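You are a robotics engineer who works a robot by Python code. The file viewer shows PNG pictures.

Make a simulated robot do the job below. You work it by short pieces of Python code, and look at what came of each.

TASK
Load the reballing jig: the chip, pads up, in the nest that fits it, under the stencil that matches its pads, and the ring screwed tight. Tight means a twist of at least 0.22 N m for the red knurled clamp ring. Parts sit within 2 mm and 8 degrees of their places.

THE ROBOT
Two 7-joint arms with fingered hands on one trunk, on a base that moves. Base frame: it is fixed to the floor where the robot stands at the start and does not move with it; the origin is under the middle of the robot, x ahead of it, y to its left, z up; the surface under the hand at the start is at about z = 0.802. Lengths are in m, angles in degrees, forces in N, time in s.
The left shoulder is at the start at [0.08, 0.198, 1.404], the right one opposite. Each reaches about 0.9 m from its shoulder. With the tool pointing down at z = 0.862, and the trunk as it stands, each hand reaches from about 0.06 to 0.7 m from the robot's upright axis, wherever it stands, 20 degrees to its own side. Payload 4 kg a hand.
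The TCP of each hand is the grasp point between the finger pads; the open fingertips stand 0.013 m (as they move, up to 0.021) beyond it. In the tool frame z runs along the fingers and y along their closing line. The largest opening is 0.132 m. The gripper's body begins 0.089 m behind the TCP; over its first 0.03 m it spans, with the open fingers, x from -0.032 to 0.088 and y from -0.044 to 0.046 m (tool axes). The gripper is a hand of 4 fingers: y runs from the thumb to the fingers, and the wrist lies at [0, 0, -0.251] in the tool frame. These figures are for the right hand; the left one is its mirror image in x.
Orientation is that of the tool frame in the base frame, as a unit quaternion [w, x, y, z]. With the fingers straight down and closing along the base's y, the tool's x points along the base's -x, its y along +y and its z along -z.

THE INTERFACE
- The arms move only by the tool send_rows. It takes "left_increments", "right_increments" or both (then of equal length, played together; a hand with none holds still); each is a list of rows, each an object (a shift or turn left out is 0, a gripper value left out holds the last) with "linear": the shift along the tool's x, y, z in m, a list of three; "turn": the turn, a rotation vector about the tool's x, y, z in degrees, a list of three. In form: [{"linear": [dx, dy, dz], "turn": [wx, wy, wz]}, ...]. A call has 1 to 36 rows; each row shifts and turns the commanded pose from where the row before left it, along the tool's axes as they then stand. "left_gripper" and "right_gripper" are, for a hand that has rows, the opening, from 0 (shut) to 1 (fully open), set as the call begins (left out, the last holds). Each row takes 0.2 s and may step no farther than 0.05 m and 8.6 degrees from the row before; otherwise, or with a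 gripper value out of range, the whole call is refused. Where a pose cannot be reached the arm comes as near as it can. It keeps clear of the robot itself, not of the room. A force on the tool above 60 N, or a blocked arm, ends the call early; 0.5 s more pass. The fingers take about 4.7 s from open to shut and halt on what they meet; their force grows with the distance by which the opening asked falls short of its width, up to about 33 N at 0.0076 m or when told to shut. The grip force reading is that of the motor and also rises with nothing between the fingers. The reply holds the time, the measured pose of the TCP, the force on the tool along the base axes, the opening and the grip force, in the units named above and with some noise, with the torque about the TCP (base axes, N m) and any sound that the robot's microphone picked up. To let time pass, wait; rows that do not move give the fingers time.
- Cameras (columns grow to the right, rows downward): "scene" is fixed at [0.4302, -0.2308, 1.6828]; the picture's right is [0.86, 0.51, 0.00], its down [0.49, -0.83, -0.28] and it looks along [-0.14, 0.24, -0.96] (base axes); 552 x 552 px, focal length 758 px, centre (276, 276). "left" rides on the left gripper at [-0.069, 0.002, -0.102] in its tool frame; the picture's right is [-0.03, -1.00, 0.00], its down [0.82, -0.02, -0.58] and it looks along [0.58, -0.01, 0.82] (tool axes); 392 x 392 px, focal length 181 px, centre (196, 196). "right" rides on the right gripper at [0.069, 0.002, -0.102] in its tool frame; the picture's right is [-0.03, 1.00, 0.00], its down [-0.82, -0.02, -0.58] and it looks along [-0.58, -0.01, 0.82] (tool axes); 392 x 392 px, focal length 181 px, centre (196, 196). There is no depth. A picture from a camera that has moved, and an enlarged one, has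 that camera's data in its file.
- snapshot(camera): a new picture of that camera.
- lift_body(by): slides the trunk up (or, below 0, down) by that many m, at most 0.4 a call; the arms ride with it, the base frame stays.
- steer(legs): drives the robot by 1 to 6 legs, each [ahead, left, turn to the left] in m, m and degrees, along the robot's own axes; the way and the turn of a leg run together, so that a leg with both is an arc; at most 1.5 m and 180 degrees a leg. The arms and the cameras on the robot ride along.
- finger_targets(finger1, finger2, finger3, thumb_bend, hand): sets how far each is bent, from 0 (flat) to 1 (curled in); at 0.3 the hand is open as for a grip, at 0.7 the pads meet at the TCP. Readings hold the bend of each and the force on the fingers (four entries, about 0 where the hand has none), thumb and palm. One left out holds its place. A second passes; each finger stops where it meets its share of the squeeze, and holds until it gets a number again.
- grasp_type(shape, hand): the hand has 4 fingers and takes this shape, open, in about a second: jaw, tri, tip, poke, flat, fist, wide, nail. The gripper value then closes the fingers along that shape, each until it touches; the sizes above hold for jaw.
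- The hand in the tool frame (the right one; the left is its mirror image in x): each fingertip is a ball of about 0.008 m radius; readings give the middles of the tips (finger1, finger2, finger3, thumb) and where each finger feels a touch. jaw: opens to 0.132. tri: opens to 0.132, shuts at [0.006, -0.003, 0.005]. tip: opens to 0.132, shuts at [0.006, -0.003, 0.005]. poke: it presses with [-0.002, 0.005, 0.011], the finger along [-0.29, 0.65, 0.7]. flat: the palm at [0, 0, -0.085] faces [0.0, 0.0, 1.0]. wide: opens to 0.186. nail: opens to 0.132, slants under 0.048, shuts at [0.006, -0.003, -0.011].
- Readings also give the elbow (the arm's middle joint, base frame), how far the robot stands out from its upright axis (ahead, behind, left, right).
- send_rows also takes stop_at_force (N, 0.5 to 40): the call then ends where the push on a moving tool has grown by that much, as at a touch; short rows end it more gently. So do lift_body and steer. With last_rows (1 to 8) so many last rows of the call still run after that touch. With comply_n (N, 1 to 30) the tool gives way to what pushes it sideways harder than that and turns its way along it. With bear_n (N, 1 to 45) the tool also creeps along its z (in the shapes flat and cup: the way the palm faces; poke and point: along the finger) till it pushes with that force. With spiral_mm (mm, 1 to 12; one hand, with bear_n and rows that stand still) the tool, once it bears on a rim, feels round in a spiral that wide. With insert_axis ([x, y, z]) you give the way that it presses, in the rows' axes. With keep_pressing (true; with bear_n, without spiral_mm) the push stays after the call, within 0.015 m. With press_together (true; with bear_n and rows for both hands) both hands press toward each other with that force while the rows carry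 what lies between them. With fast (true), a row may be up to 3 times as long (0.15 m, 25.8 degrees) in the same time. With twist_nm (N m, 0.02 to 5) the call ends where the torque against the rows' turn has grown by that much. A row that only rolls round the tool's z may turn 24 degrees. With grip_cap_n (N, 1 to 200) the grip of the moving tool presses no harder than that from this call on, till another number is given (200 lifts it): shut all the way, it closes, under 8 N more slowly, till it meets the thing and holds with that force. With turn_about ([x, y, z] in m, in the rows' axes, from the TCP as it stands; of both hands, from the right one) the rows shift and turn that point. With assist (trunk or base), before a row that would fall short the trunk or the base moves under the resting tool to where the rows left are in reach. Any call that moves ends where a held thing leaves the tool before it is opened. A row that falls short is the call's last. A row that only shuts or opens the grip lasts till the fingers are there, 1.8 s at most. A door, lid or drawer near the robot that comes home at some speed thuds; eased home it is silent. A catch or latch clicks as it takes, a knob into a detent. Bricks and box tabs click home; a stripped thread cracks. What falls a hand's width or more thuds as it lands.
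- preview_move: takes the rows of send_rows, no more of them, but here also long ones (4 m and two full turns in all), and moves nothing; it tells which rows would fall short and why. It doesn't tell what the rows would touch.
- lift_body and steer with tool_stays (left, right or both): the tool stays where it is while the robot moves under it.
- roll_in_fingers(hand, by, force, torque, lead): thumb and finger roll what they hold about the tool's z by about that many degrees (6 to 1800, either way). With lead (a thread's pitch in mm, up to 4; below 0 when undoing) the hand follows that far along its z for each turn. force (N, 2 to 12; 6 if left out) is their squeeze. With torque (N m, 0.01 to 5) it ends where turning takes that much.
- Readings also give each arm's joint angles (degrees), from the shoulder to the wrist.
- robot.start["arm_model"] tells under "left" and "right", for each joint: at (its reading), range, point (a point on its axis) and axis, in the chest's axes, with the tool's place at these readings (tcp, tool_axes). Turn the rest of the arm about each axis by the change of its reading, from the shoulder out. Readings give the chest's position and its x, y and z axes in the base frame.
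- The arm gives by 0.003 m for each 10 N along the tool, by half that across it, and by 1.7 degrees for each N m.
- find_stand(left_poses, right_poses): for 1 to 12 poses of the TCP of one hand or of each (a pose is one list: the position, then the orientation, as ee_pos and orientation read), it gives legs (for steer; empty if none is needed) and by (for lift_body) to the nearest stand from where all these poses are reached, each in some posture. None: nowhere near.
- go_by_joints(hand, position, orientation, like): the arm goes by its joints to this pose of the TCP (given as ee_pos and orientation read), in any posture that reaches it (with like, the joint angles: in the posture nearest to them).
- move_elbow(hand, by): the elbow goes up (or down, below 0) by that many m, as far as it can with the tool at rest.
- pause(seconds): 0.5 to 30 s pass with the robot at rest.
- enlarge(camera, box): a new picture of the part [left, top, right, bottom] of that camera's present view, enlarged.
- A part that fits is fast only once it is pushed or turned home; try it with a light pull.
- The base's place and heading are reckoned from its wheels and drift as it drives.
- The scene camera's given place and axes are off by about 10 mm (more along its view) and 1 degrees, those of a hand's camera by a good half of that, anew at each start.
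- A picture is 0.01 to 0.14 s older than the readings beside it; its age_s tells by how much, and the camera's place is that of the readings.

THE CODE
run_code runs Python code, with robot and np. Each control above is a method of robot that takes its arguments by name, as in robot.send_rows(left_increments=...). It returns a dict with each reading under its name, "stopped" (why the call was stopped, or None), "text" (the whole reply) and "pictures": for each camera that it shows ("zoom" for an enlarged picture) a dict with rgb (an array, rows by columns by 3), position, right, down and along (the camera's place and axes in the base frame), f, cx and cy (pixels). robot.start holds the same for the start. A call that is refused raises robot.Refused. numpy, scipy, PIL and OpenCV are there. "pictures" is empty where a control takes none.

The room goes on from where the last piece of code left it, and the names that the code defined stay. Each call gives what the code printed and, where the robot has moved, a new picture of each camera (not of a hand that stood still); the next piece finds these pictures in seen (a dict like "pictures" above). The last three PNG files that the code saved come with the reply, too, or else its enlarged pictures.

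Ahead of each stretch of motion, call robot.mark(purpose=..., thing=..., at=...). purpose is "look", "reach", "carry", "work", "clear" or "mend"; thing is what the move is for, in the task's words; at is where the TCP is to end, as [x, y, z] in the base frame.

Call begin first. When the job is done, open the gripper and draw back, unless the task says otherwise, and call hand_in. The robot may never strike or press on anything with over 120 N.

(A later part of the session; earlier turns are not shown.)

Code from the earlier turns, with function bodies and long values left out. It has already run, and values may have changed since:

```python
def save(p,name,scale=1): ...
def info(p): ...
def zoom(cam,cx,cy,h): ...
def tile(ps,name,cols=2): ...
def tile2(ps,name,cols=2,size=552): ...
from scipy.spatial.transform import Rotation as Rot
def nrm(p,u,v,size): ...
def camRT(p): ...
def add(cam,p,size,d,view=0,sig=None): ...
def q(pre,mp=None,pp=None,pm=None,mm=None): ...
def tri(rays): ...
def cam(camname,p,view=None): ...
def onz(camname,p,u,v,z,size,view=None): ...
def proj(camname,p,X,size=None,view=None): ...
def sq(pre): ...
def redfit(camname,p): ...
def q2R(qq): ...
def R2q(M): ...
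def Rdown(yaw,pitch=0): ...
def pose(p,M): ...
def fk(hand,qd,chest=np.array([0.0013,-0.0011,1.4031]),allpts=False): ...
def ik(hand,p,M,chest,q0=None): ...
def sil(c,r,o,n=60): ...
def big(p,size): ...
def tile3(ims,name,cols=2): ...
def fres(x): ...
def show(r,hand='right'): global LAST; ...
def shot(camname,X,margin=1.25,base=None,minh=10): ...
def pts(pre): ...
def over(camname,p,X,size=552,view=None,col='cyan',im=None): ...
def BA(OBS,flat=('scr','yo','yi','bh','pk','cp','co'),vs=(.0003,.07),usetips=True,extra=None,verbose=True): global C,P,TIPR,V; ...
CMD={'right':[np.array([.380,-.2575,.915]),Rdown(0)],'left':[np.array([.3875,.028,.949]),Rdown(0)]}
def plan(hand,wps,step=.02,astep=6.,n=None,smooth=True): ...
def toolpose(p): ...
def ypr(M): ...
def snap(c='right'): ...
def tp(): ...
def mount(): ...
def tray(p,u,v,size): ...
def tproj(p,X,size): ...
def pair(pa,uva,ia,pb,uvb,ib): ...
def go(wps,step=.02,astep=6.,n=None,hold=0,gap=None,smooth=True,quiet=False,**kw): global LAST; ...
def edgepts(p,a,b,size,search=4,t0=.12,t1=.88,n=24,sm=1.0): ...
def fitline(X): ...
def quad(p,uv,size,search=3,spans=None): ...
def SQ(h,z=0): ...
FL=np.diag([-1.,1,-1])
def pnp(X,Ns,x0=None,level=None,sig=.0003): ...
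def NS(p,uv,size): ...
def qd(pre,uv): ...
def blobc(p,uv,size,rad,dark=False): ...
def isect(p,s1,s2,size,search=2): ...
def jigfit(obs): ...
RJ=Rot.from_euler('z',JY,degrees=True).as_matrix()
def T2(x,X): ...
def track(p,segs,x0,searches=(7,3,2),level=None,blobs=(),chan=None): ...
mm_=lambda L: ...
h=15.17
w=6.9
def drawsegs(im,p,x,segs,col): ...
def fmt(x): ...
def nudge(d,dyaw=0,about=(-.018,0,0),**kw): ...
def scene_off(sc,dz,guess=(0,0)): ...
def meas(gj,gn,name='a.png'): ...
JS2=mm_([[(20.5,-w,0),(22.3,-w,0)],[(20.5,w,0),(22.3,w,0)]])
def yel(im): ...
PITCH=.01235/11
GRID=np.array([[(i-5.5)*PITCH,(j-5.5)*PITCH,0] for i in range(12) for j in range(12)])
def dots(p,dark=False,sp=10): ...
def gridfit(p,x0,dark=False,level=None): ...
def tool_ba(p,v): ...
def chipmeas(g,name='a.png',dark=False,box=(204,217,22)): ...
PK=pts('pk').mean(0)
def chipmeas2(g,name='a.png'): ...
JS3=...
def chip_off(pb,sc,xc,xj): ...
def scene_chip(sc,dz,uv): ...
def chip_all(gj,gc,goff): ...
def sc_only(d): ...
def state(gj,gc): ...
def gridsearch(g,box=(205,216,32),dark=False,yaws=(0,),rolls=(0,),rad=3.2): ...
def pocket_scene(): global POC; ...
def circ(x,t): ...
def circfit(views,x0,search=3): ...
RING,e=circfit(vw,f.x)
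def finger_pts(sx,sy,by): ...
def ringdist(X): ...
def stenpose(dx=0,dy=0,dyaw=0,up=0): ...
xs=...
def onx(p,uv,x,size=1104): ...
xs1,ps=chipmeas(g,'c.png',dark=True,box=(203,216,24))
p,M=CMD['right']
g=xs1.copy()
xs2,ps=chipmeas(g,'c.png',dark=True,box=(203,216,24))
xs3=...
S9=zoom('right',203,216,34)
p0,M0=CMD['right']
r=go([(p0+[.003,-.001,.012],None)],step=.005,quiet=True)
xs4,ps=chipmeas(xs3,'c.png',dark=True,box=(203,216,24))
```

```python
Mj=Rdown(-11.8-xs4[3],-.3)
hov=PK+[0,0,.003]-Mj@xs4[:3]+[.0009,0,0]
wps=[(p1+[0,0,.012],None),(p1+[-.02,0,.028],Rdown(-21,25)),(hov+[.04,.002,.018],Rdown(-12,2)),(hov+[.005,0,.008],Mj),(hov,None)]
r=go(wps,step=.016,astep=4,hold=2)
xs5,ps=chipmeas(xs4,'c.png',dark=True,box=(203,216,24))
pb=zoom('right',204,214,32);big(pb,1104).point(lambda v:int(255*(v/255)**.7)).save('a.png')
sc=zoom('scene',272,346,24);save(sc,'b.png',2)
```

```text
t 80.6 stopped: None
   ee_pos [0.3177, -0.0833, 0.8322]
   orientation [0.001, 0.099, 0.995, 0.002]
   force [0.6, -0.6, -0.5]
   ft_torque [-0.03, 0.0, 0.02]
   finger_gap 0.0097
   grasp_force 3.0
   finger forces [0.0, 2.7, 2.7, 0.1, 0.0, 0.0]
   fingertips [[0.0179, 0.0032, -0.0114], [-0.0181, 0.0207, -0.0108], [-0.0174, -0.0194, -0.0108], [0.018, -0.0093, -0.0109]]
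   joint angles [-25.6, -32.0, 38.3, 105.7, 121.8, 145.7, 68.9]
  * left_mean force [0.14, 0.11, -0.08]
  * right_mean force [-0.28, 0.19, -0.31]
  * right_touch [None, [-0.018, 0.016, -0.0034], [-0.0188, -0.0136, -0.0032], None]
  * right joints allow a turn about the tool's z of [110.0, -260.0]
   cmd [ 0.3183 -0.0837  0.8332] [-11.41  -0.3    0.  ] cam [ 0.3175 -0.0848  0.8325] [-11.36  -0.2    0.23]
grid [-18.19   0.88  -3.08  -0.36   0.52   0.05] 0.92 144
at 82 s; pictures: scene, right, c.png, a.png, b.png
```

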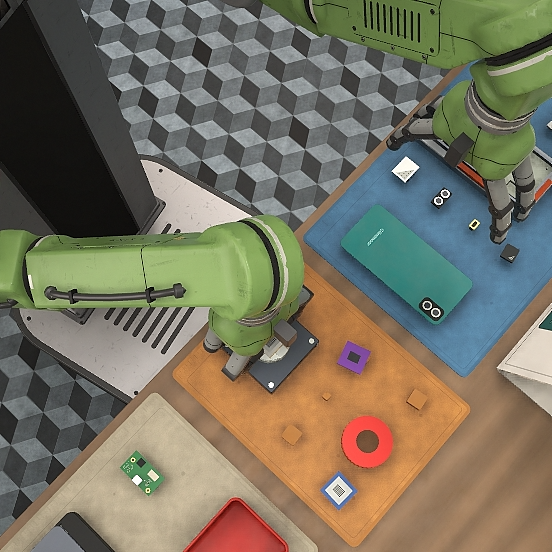

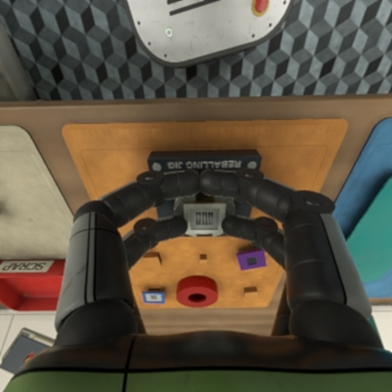

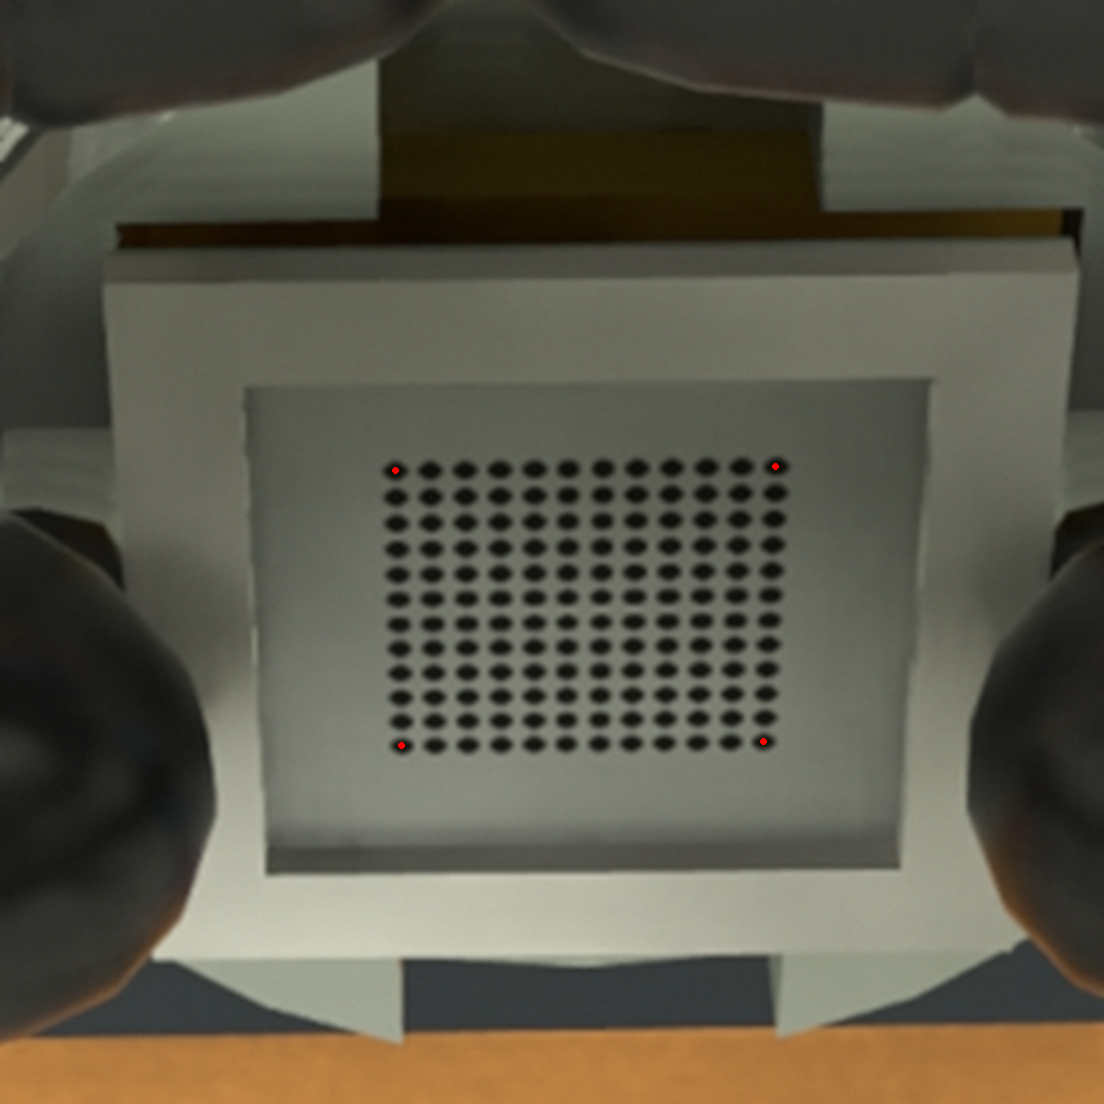

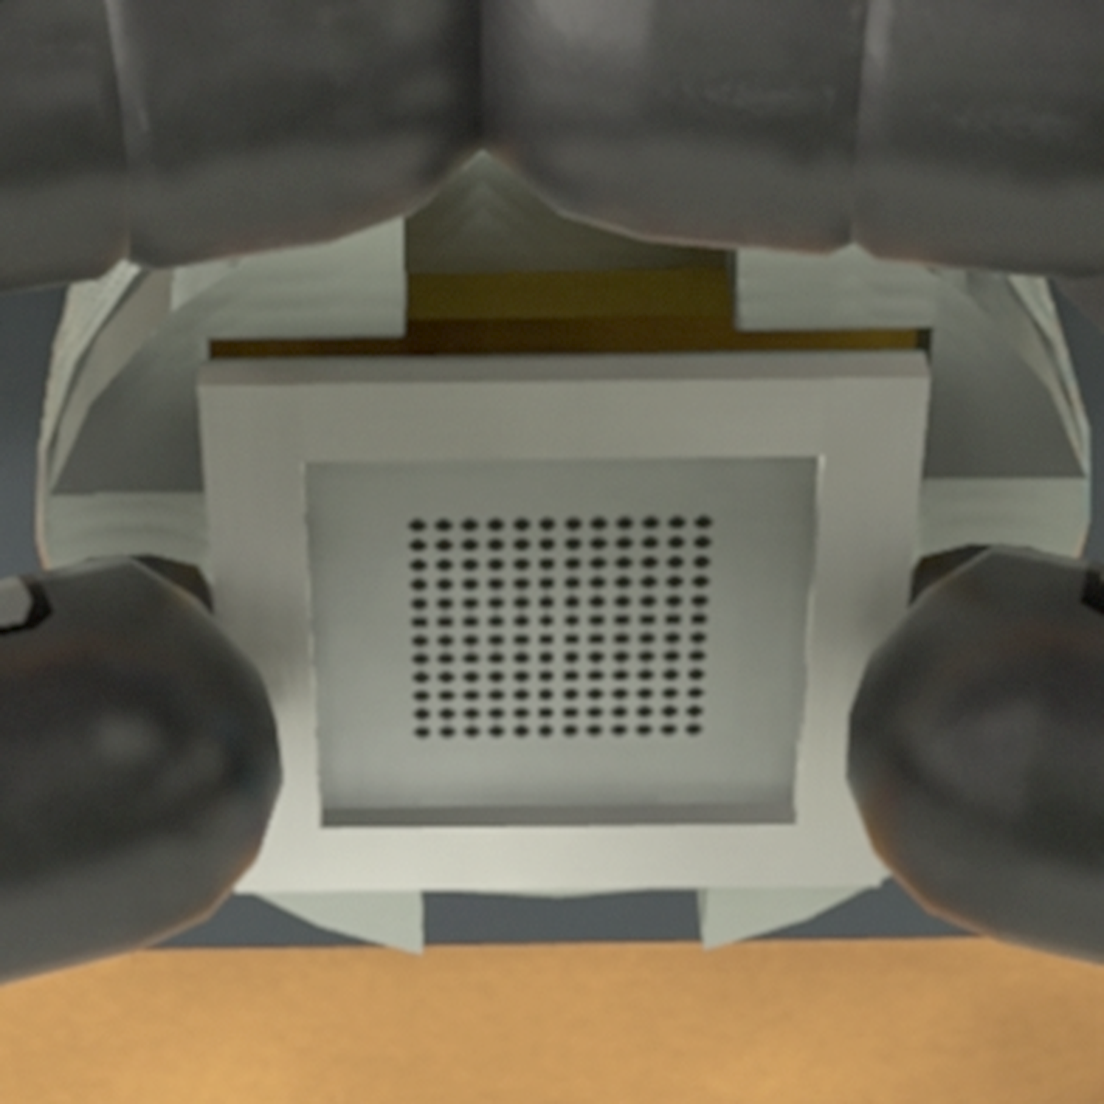

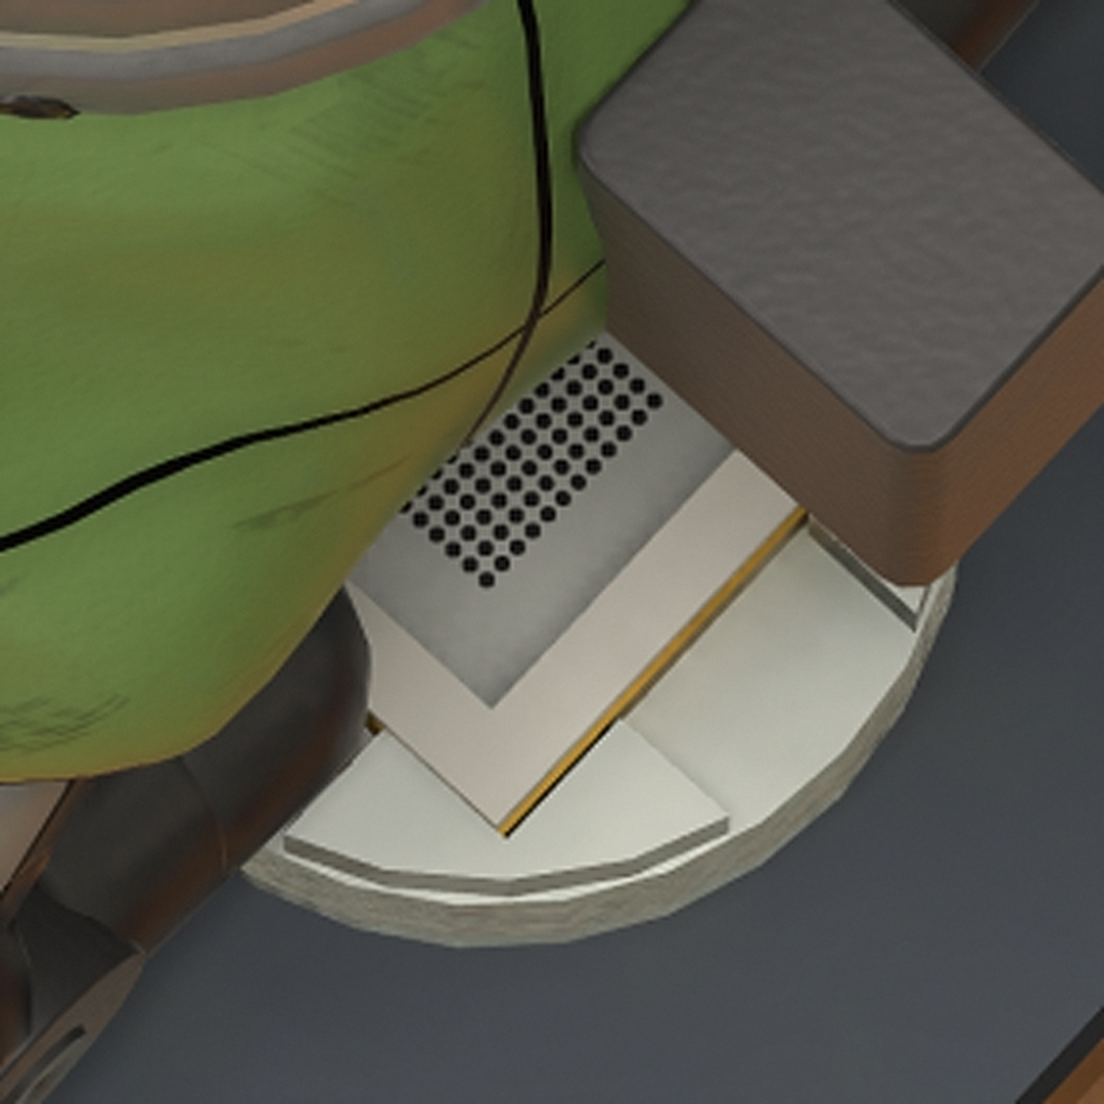

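```python
X=np.array([(-h,-h,0),(-h,h,0),(-h,-w,0),(-h,w,0),(-w,-22.55,0),(-w,22.55,0),(22.55,-w,0),(22.55,w,0)])/1000
gj,e=pnp(X,NS(pb,[(208,340),(934,328),(405,337),(738,330),(47,493),(1088,476),(423,955),(705,951)],1104));print(fmt(gj),e)
SG=JS3[:6]+JS2
def sten_off(gj,gs):
    pb=zoom('right',204,214,32);sc=zoom('scene',272,346,24)
    xs_,e,n_=gridfit(pb,gs,True);print('stencil',fmt(xs_),n_)
    xj,e=track(pb,SG[2:],gj,(8,4),level=np.array([.3,-.2,.05]))
    xj,e=track(pb,SG,xj,(2,1.5),level=np.array([.3,-.2,.15]));print('jig',fmt(xj),e)
    Rj=FL@Rot.from_euler('ZYX',xj[3:6],degrees=True).as_matrix()
    dh=Rj.T@(xs_[:3]-xj[:3]);oh=Rj.T@(mount()[1]-xj[:3])
    D=(dots(sc,True,11)+.5)*2-.5
    G=GRID[GRID[:,0]>2*PITCH];U=proj('scene',sc,PK+(G+dh)@RJ.T,1104)
    from scipy.spatial import cKDTree
    tr=cKDTree(D);sh=max((d_-U[-12] for d_ in D if np.linalg.norm(d_-U[-12])<45),key=lambda s:np.exp(-(tr.query(U+s)[0]/4)**2).sum())
    dd,ii=tr.query(U+sh);ok=dd<4
    ds=np.mean([RJ.T@(onz('scene',sc,*D[i],PK[2]+dh[2],1104)-PK)-g_ for i,g_ in zip(ii[ok],G[ok])],0)
    os_=RJ.T@(cam('scene',sc)[1]-PK)
    ds2=ds-[.00012,-.00008,0]
    both=tri([(oh,dh-oh),(os_,ds2-os_)])
    print('hand',dh*1000,'scene',ds*1000,'both',both*1000,'angles',(xs_-xj)[3:6])
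    big(pb,1104).point(lambda v:int(255*(v/255)**.7)).save('a.png');save(sc,'b.png',2)
    return xj,xs_,both*1000
xj20,xs6,o=sten_off(gj,xs5)
```

```text
[-17.61   1.29  -2.15  -0.31   0.18  -0.32] 1.2726794224941
stencil [-18.21   0.87  -3.06  -0.37   0.47   0.04] 144
jig [-17.96   1.3   -1.67  -0.24   0.07  -0.18] 0.10357896164573391
hand [ 0.2434 -0.4306  1.3895] scene [-0.3106 -0.3868  1.3895] both [-0.3385 -0.429   2.039 ] angles [-0.132   0.3993  0.2154]
at 84 s; pictures: a.png, b.png
```

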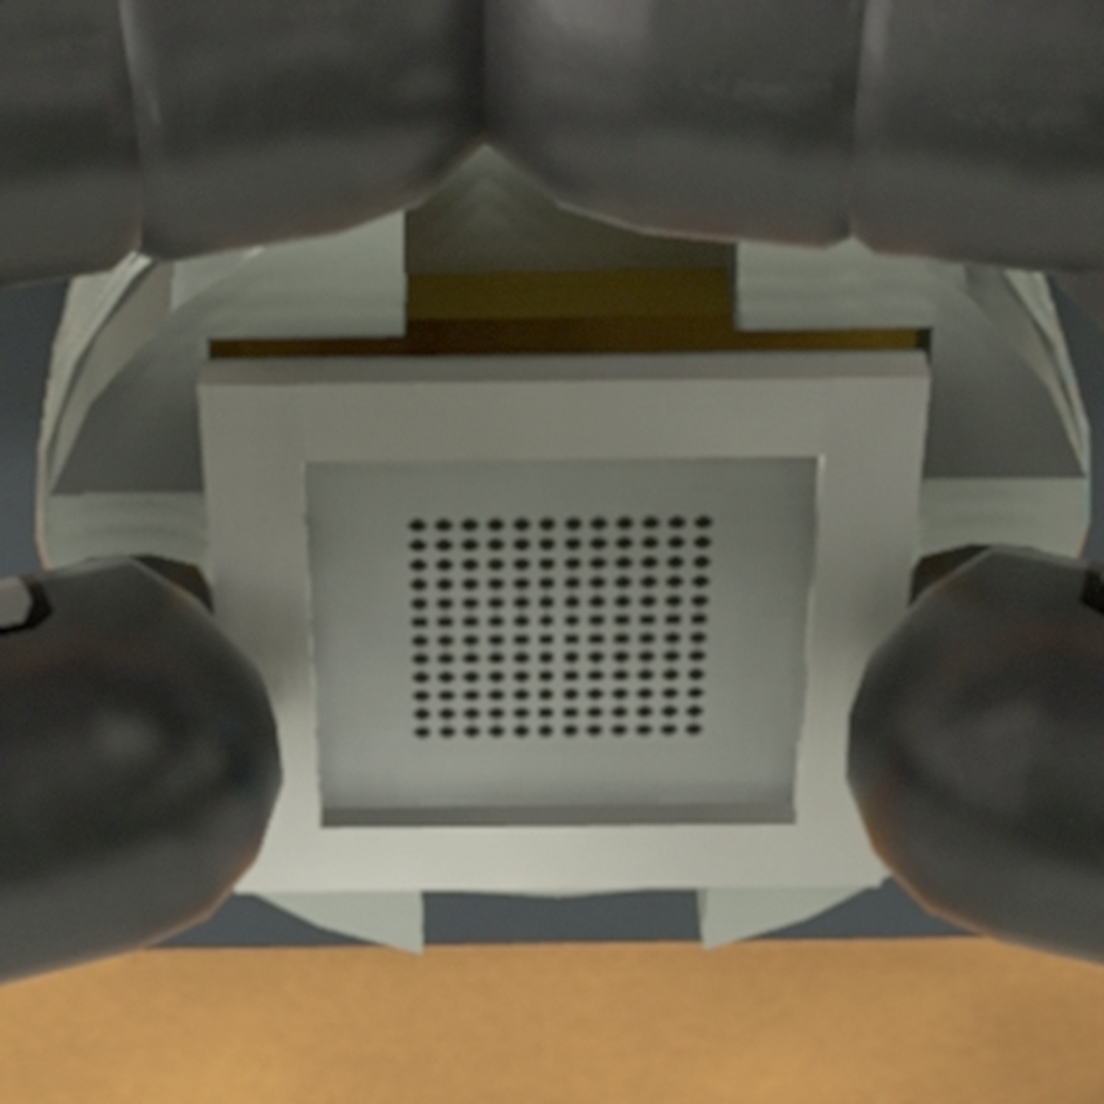

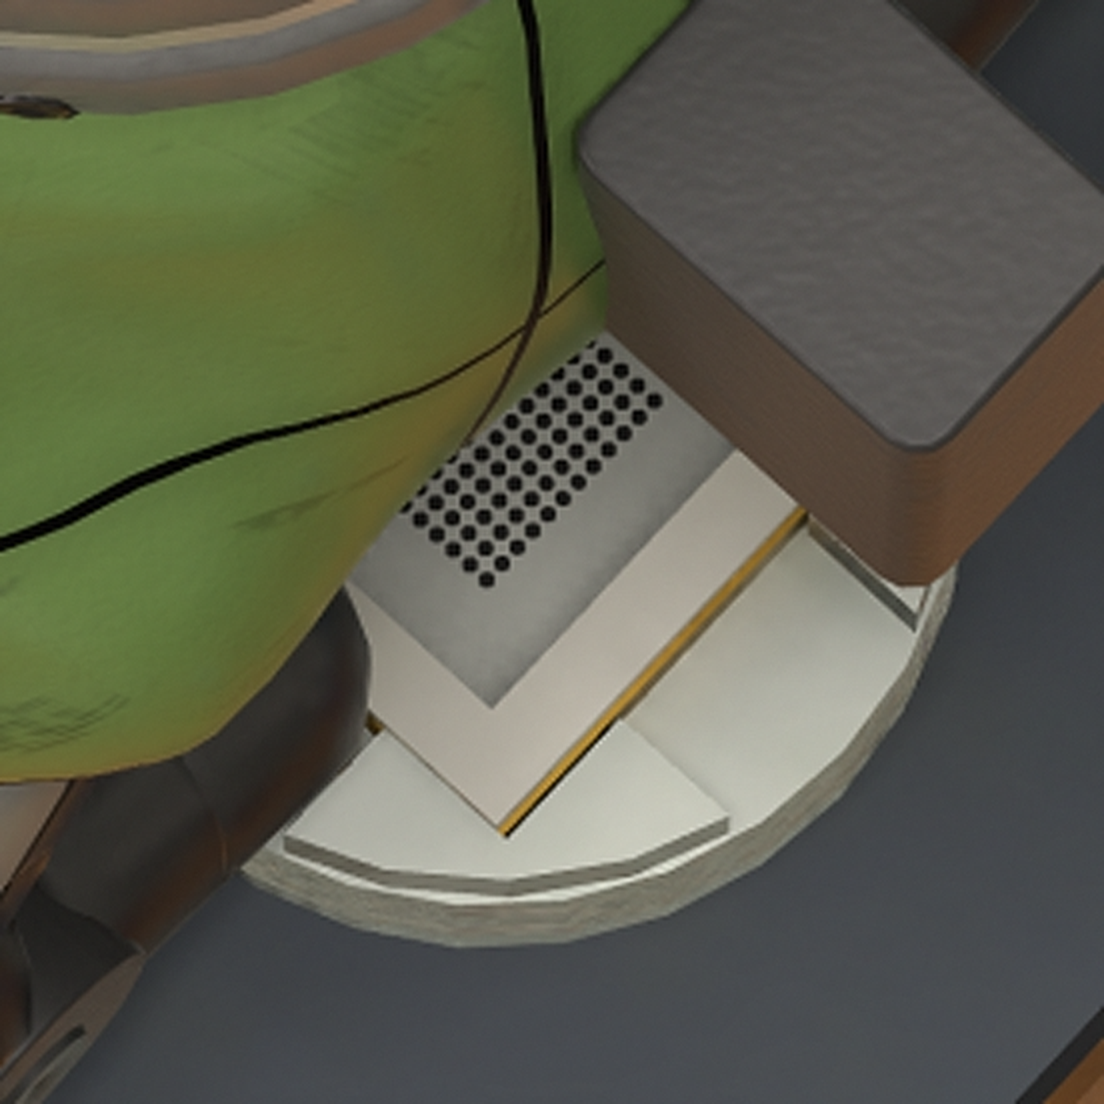

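```python
mv=np.array([.28,.38,-1.3])
r=nudge(mv,.1,n=2,hold=2,quiet=True);print(r['right_mean force'],r['right_finger forces'])
g=xj20.copy();g[:3]-=FL@mv/1000
xj21,xs7,o=sten_off(g,xs6)
```

```text
[-0.09, -0.15, -0.03] [0.1, 2.8, 2.6, 0.0, 0.0, 0.0]
stencil [-18.21   0.87  -3.06  -0.37   0.47   0.04] 144
jig [-17.67   0.84  -2.73  -0.28  -0.01  -0.14] 0.14276262003516432
hand [0.5358 0.0364 0.3353] scene [0.0639 0.0574 0.3353] both [0.0249 0.0338 0.9063] angles [-0.0839  0.4763  0.1803]
at 87 s; pictures: scene, a.png, b.png
```

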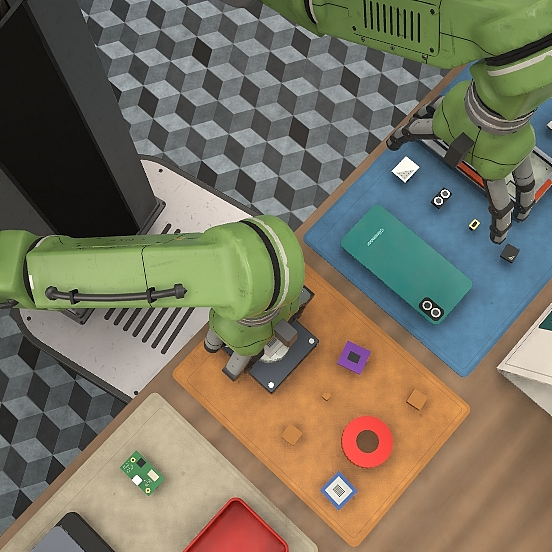

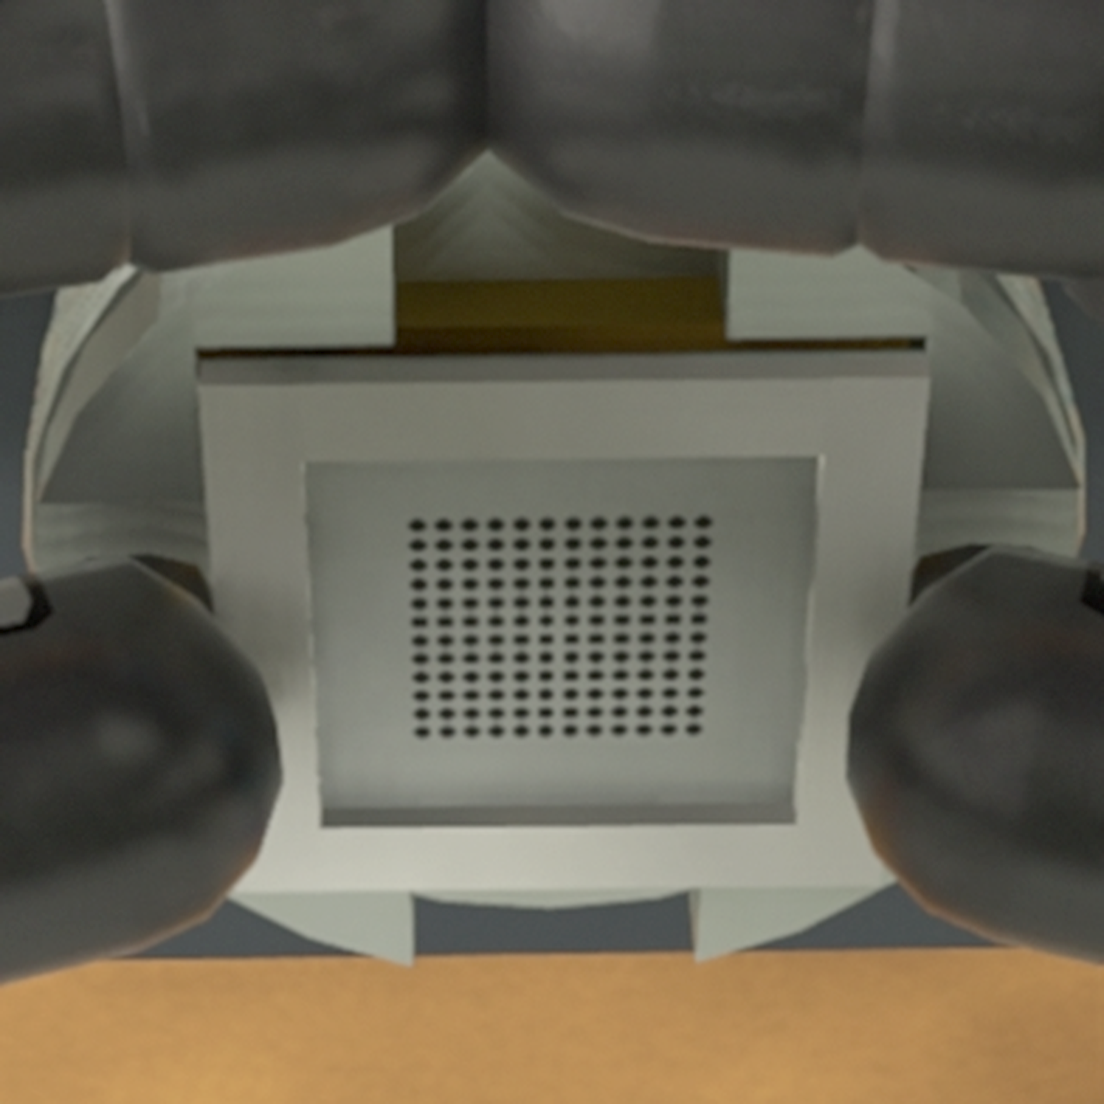

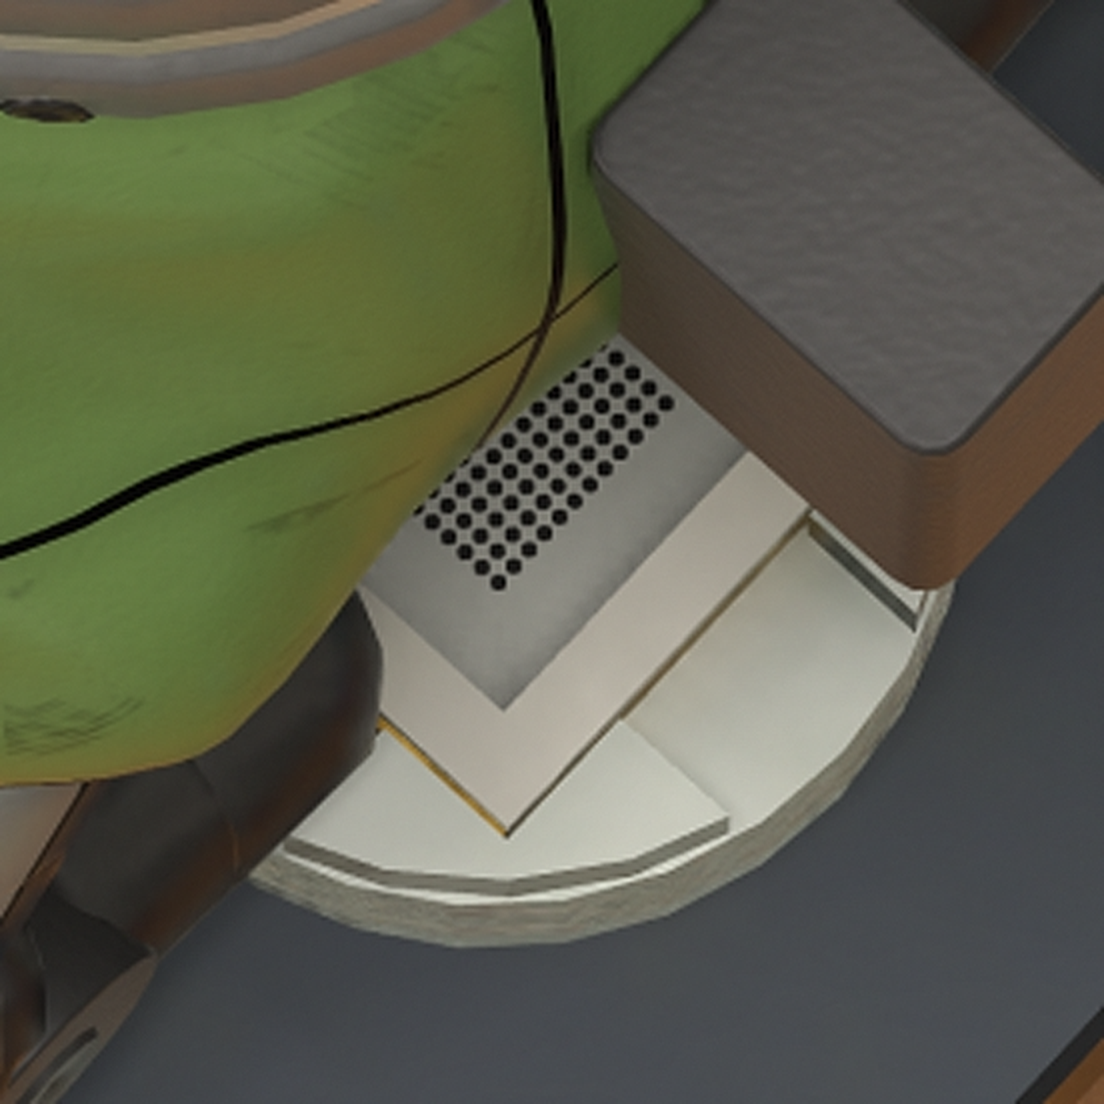

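```python
mv=np.array([0,0,-2.3])
r=nudge(mv,0,n=3,smooth=False,hold=2)
g=xj21.copy();g[2]-=.002;gs=xs7.copy();gs[2]-=.0002
xj22,xs8,o=sten_off(g,gs)
```

```text
t 90.2 stopped: None
   ee_pos [0.3185, -0.0825, 0.8298]
   orientation [0.002, 0.1, 0.995, 0.003]
   force [0.2, 0.5, 3.1]
   ft_torque [0.01, -0.08, 0.02]
   finger_gap 0.0097
   grasp_force 3.1
   finger forces [0.0, 3.9, 3.8, 0.0, 0.0, 0.0]
   fingertips [[0.0179, 0.0032, -0.0114], [-0.0181, 0.0207, -0.0108], [-0.0174, -0.0194, -0.0108], [0.018, -0.0093, -0.0109]]
   joint angles [-25.7, -31.6, 37.4, 105.8, 122.5, 144.8, 69.7]
  * left_mean force [0.34, 0.24, -0.23]
  * right_mean force [-0.13, -0.19, 3.07]
  * right_touch [None, [-0.0179, 0.0162, -0.0037], [-0.0193, -0.0139, -0.0045], None]
  * right joints allow a turn about the tool's z of [110.0, -260.0]
   cmd [ 0.3186 -0.0835  0.8296] [-11.31  -0.3   -0.  ] cam [ 0.3184 -0.0832  0.8288] [-11.33  -0.15   0.23]
stencil [-18.19   1.03  -3.38  -0.34   0.11  -0.37] 144
jig [-18.33   0.78  -3.93  -0.34  -0.68  -0.35] 0.14496399341709695
hand [-0.1444  0.254  -0.5469] scene [-0.2468  0.2818 -0.5469] both [-0.3369  0.2859 -0.3194] angles [ 0.0008  0.7943 -0.0116]
at 90 s; pictures: scene, a.png, b.png
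```

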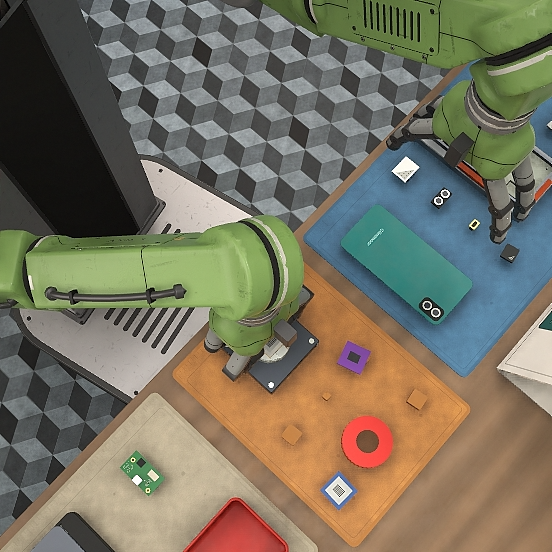

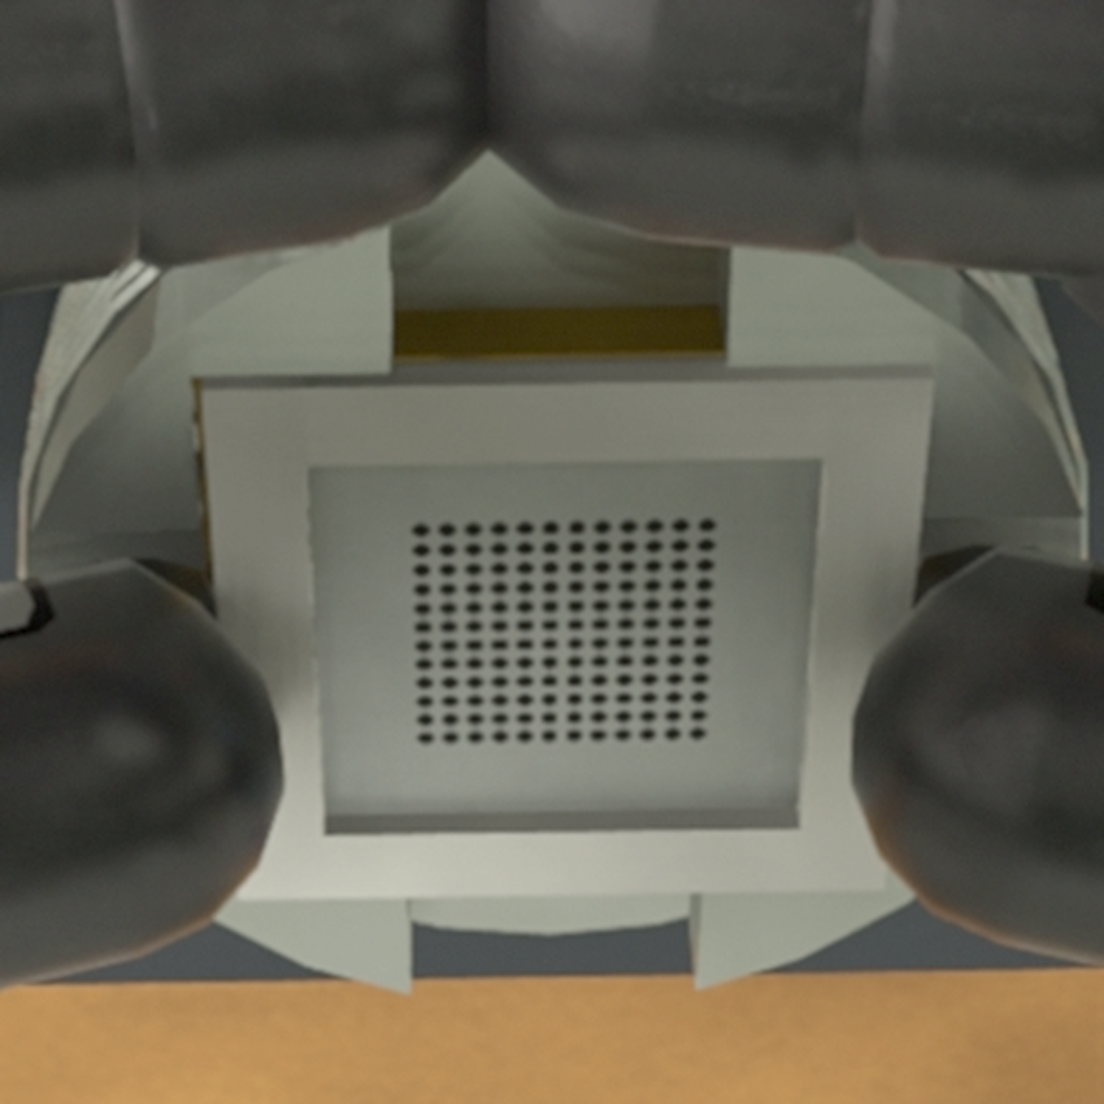

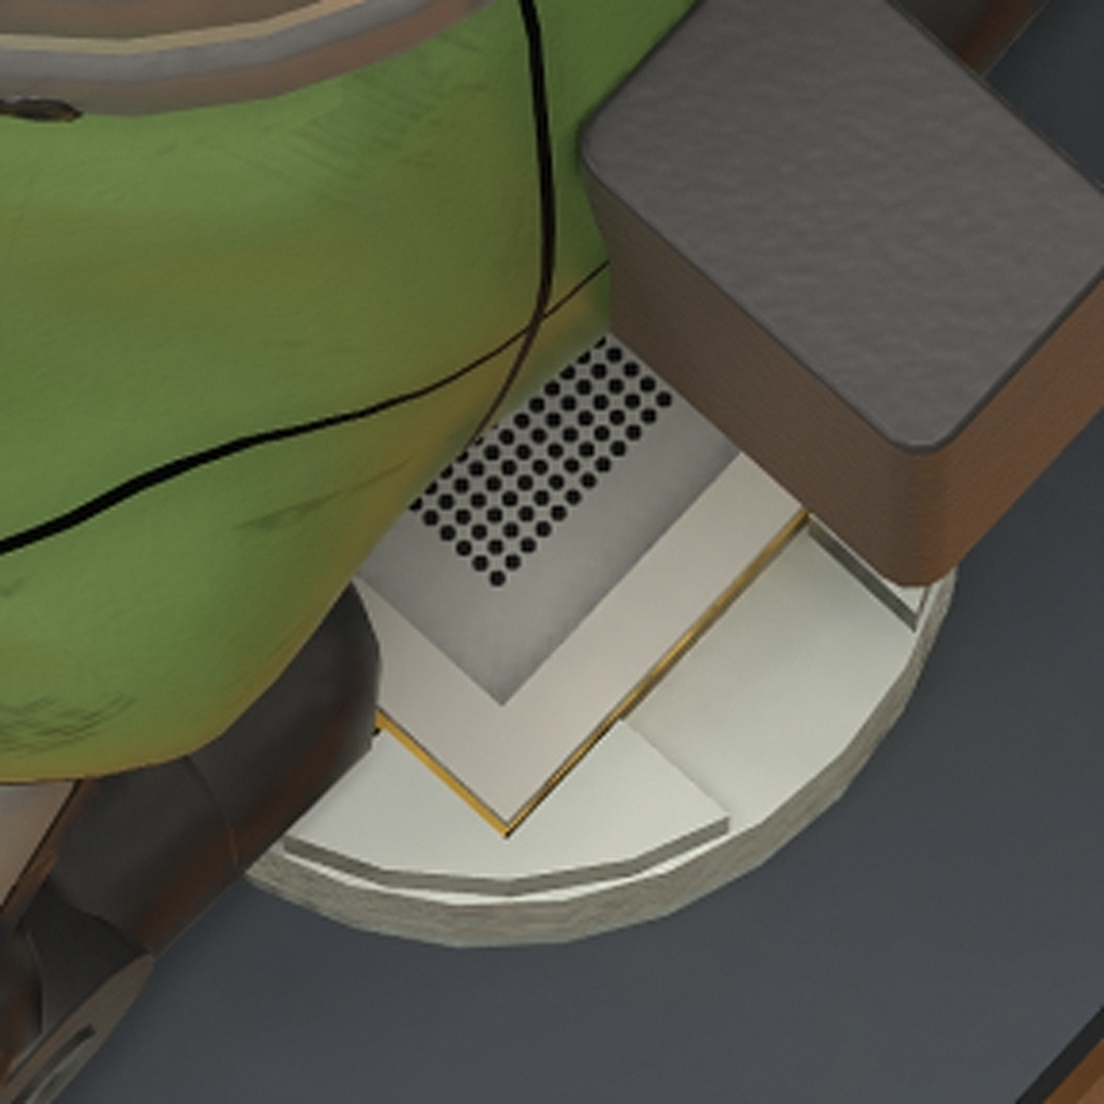

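```python
p0=CMD['right'][0].copy()
robot.mark(purpose='clear',thing='white stencil',at=(p0+[0,0,.03]).tolist())
r=go(None,hold=6,gap=.040)
xj23,xs9,o=sten_off(xj22,xs8)
```

```text
t 92.8 stopped: None
   ee_pos [0.3177, -0.0826, 0.828]
   orientation [0.001, 0.1, 0.995, 0.002]
   force [0.3, 0.8, 0.1]
   ft_torque [0.0, 0.0, 0.01]
   finger_gap 0.0397
   grasp_force 0.1
   finger forces [0.0, 0.0, 0.1, 0.0, 0.0, 0.1]
   fingertips [[0.018, 0.0277, -0.0113], [-0.0178, 0.028, -0.0108], [-0.0178, -0.0284, -0.011], [0.0184, -0.0282, -0.0112]]
   joint angles [-25.6, -31.5, 37.3, 105.7, 122.6, 144.7, 69.7]
  * left_mean force [-0.03, -0.03, 0.08]
  * right_mean force [0.01, 0.04, 0.61]
  * right joints allow a turn about the tool's z of [110.0, -260.0]
   cmd [ 0.3186 -0.0835  0.8296] [-11.31  -0.3   -0.  ] cam [ 0.3173 -0.0838  0.8286] [-11.42  -0.24   0.19]
stencil [-16.98   0.96  -4.53  -0.31   0.06  -0.24] 132
jig [-18.18   1.02  -4.9   -0.32   0.28   0.02] 0.15324234582580484
hand [-1.1974 -0.064  -0.3704] scene [-0.2785 -0.0791 -0.3704] both [-0.5104  0.0361 -1.1073] angles [ 0.0129 -0.2128 -0.2613]
at 93 s; pictures: scene, right, a.png, b.png
```

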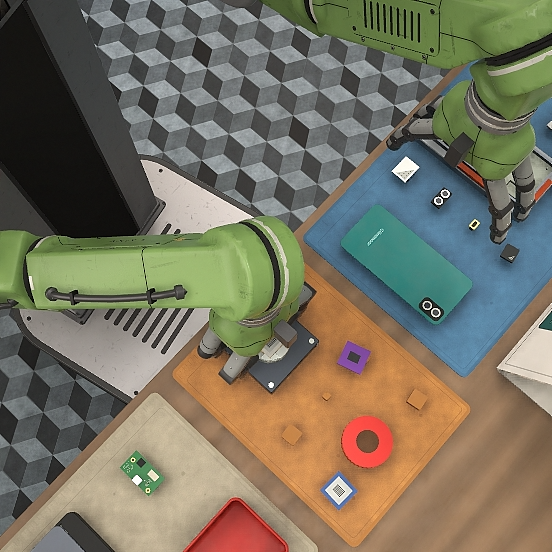

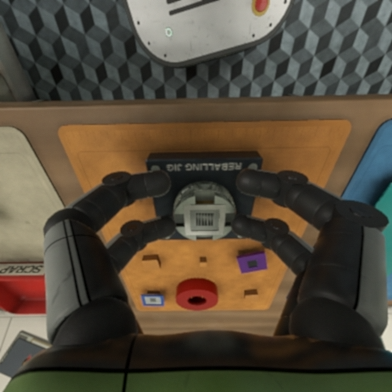

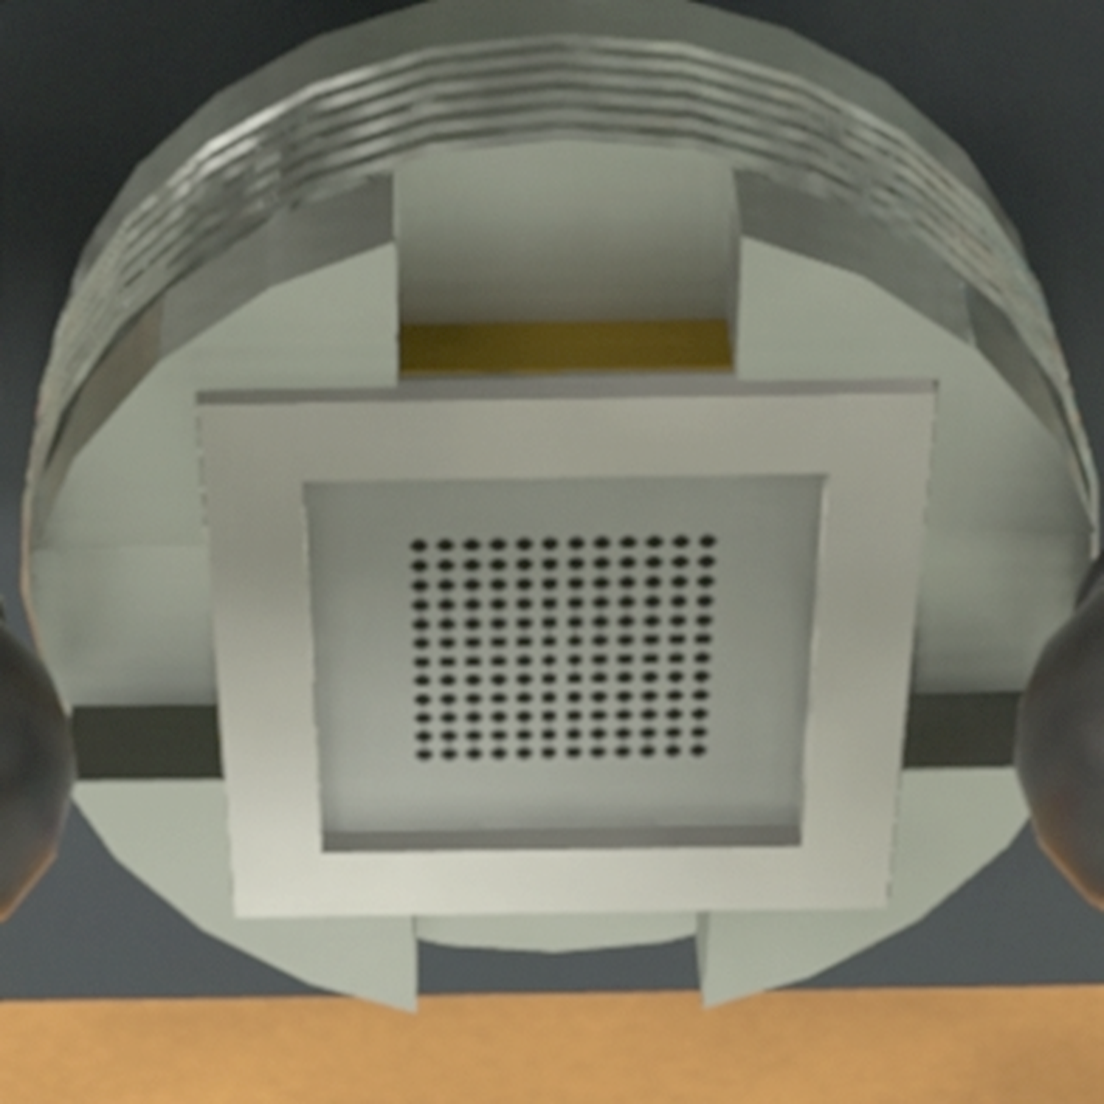

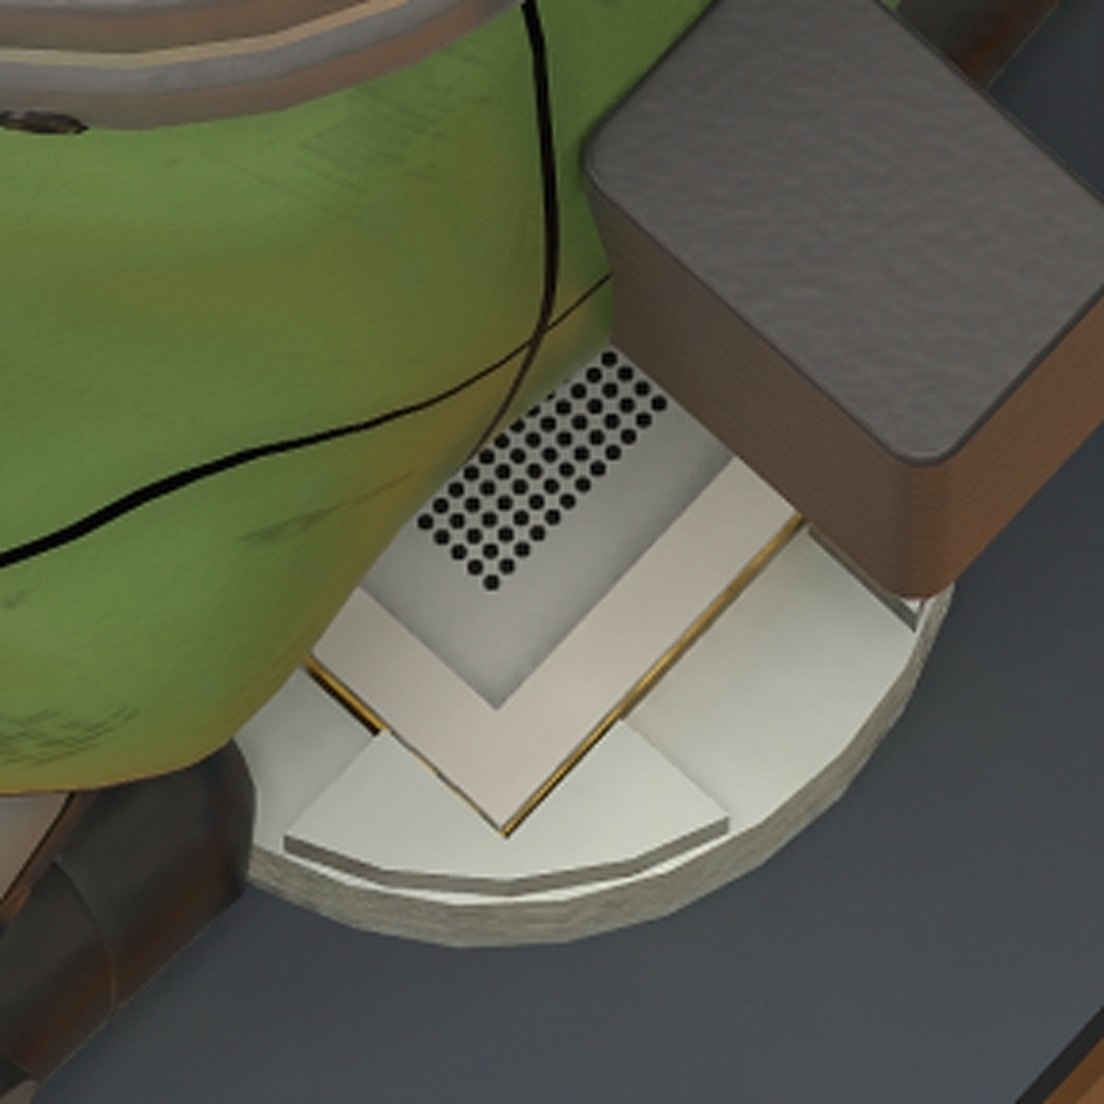

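```python
p0,M0=CMD['right']
r=go([(p0+[0,0,.02],None),(p0+[.012,-.003,.04],Rdown(-11.3))],step=.012,quiet=True);print(r['stopped'])
tr=np.r_[RING[:2],.842]+[.0005,.0005,0]
robot.mark(purpose='reach',thing='red knurled clamp ring',at=[float(RING[0]),float(RING[1]),.817])
r=robot.grasp_type(shape='jaw',hand='right');print(r['stopped'],r['right_fingertips'])
p1=CMD['right'][0]
wps=[(np.r_[tr[:2],.868]+[-.012,.003,0],Rdown(95)),(tr+[0,0,.012],Rdown(105)),(tr,None)]
rows,_=plan('right',wps,step=.016,astep=8)
t=robot.preview_move(right_increments=rows)['text'];print(len(rows),max(np.linalg.norm(x['turn']) for x in rows),t)
if 'fall short' not in t:
    r=go(wps,step=.016,astep=8,gap=.064,hold=1)
    S10={'r':shot('right',circ(RING,np.linspace(0,6.28,12)),1.4),'j':zoom('scene',268,341,28),'L':shot('left',pts('pk'),1.7)}
    over('right',S10['r'],circ(RING,np.linspace(0,6.28,24)),1104).save('a.png');save(S10['j'],'b.png',2);save(S10['L'],'c.png',2.8)
```

```text
None
None [[0.0179, 0.0731, 0.0061], [-0.0185, 0.073, 0.0068], [-0.018, -0.0738, 0.006], [0.0178, -0.0719, 0.0056]]
18 7.643750000000011 every row is in reach
right fingertips at the last pose, as now bent (base frame): [[0.421, -0.163, 0.835], [0.412, -0.128, 0.835], [0.555, -0.09, 0.836], [0.564, -0.125, 0.835]]
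t 99.3 stopped: None
   ee_pos [0.4879, -0.1253, 0.8414]
   orientation [-0.001, 0.792, -0.61, 0.001]
   force [-1.0, 0.3, 0.1]
   ft_torque [0.02, 0.01, 0.0]
   finger_gap 0.0642
   grasp_force 0.1
   finger forces [0.0, 0.0, 0.0, 0.1, 0.0, 0.1]
   fingertips [[0.0177, 0.0404, 0.0052], [-0.0176, 0.0397, 0.0055], [-0.018, -0.0393, 0.0046], [0.0176, -0.0405, 0.0043]]
   joint angles [-10.0, -13.6, 60.3, 57.1, 132.8, 130.3, -52.0]
  * right joints allow a turn about the tool's z of [240.0, -130.0]
   cmd [ 0.4893 -0.1264  0.842 ] [105.   0.   0.] cam [ 0.4884 -0.127   0.8419] [104.95  -0.02  -0.1 ]
at 99 s; pictures: scene, right, a.png, b.png, c.png
```

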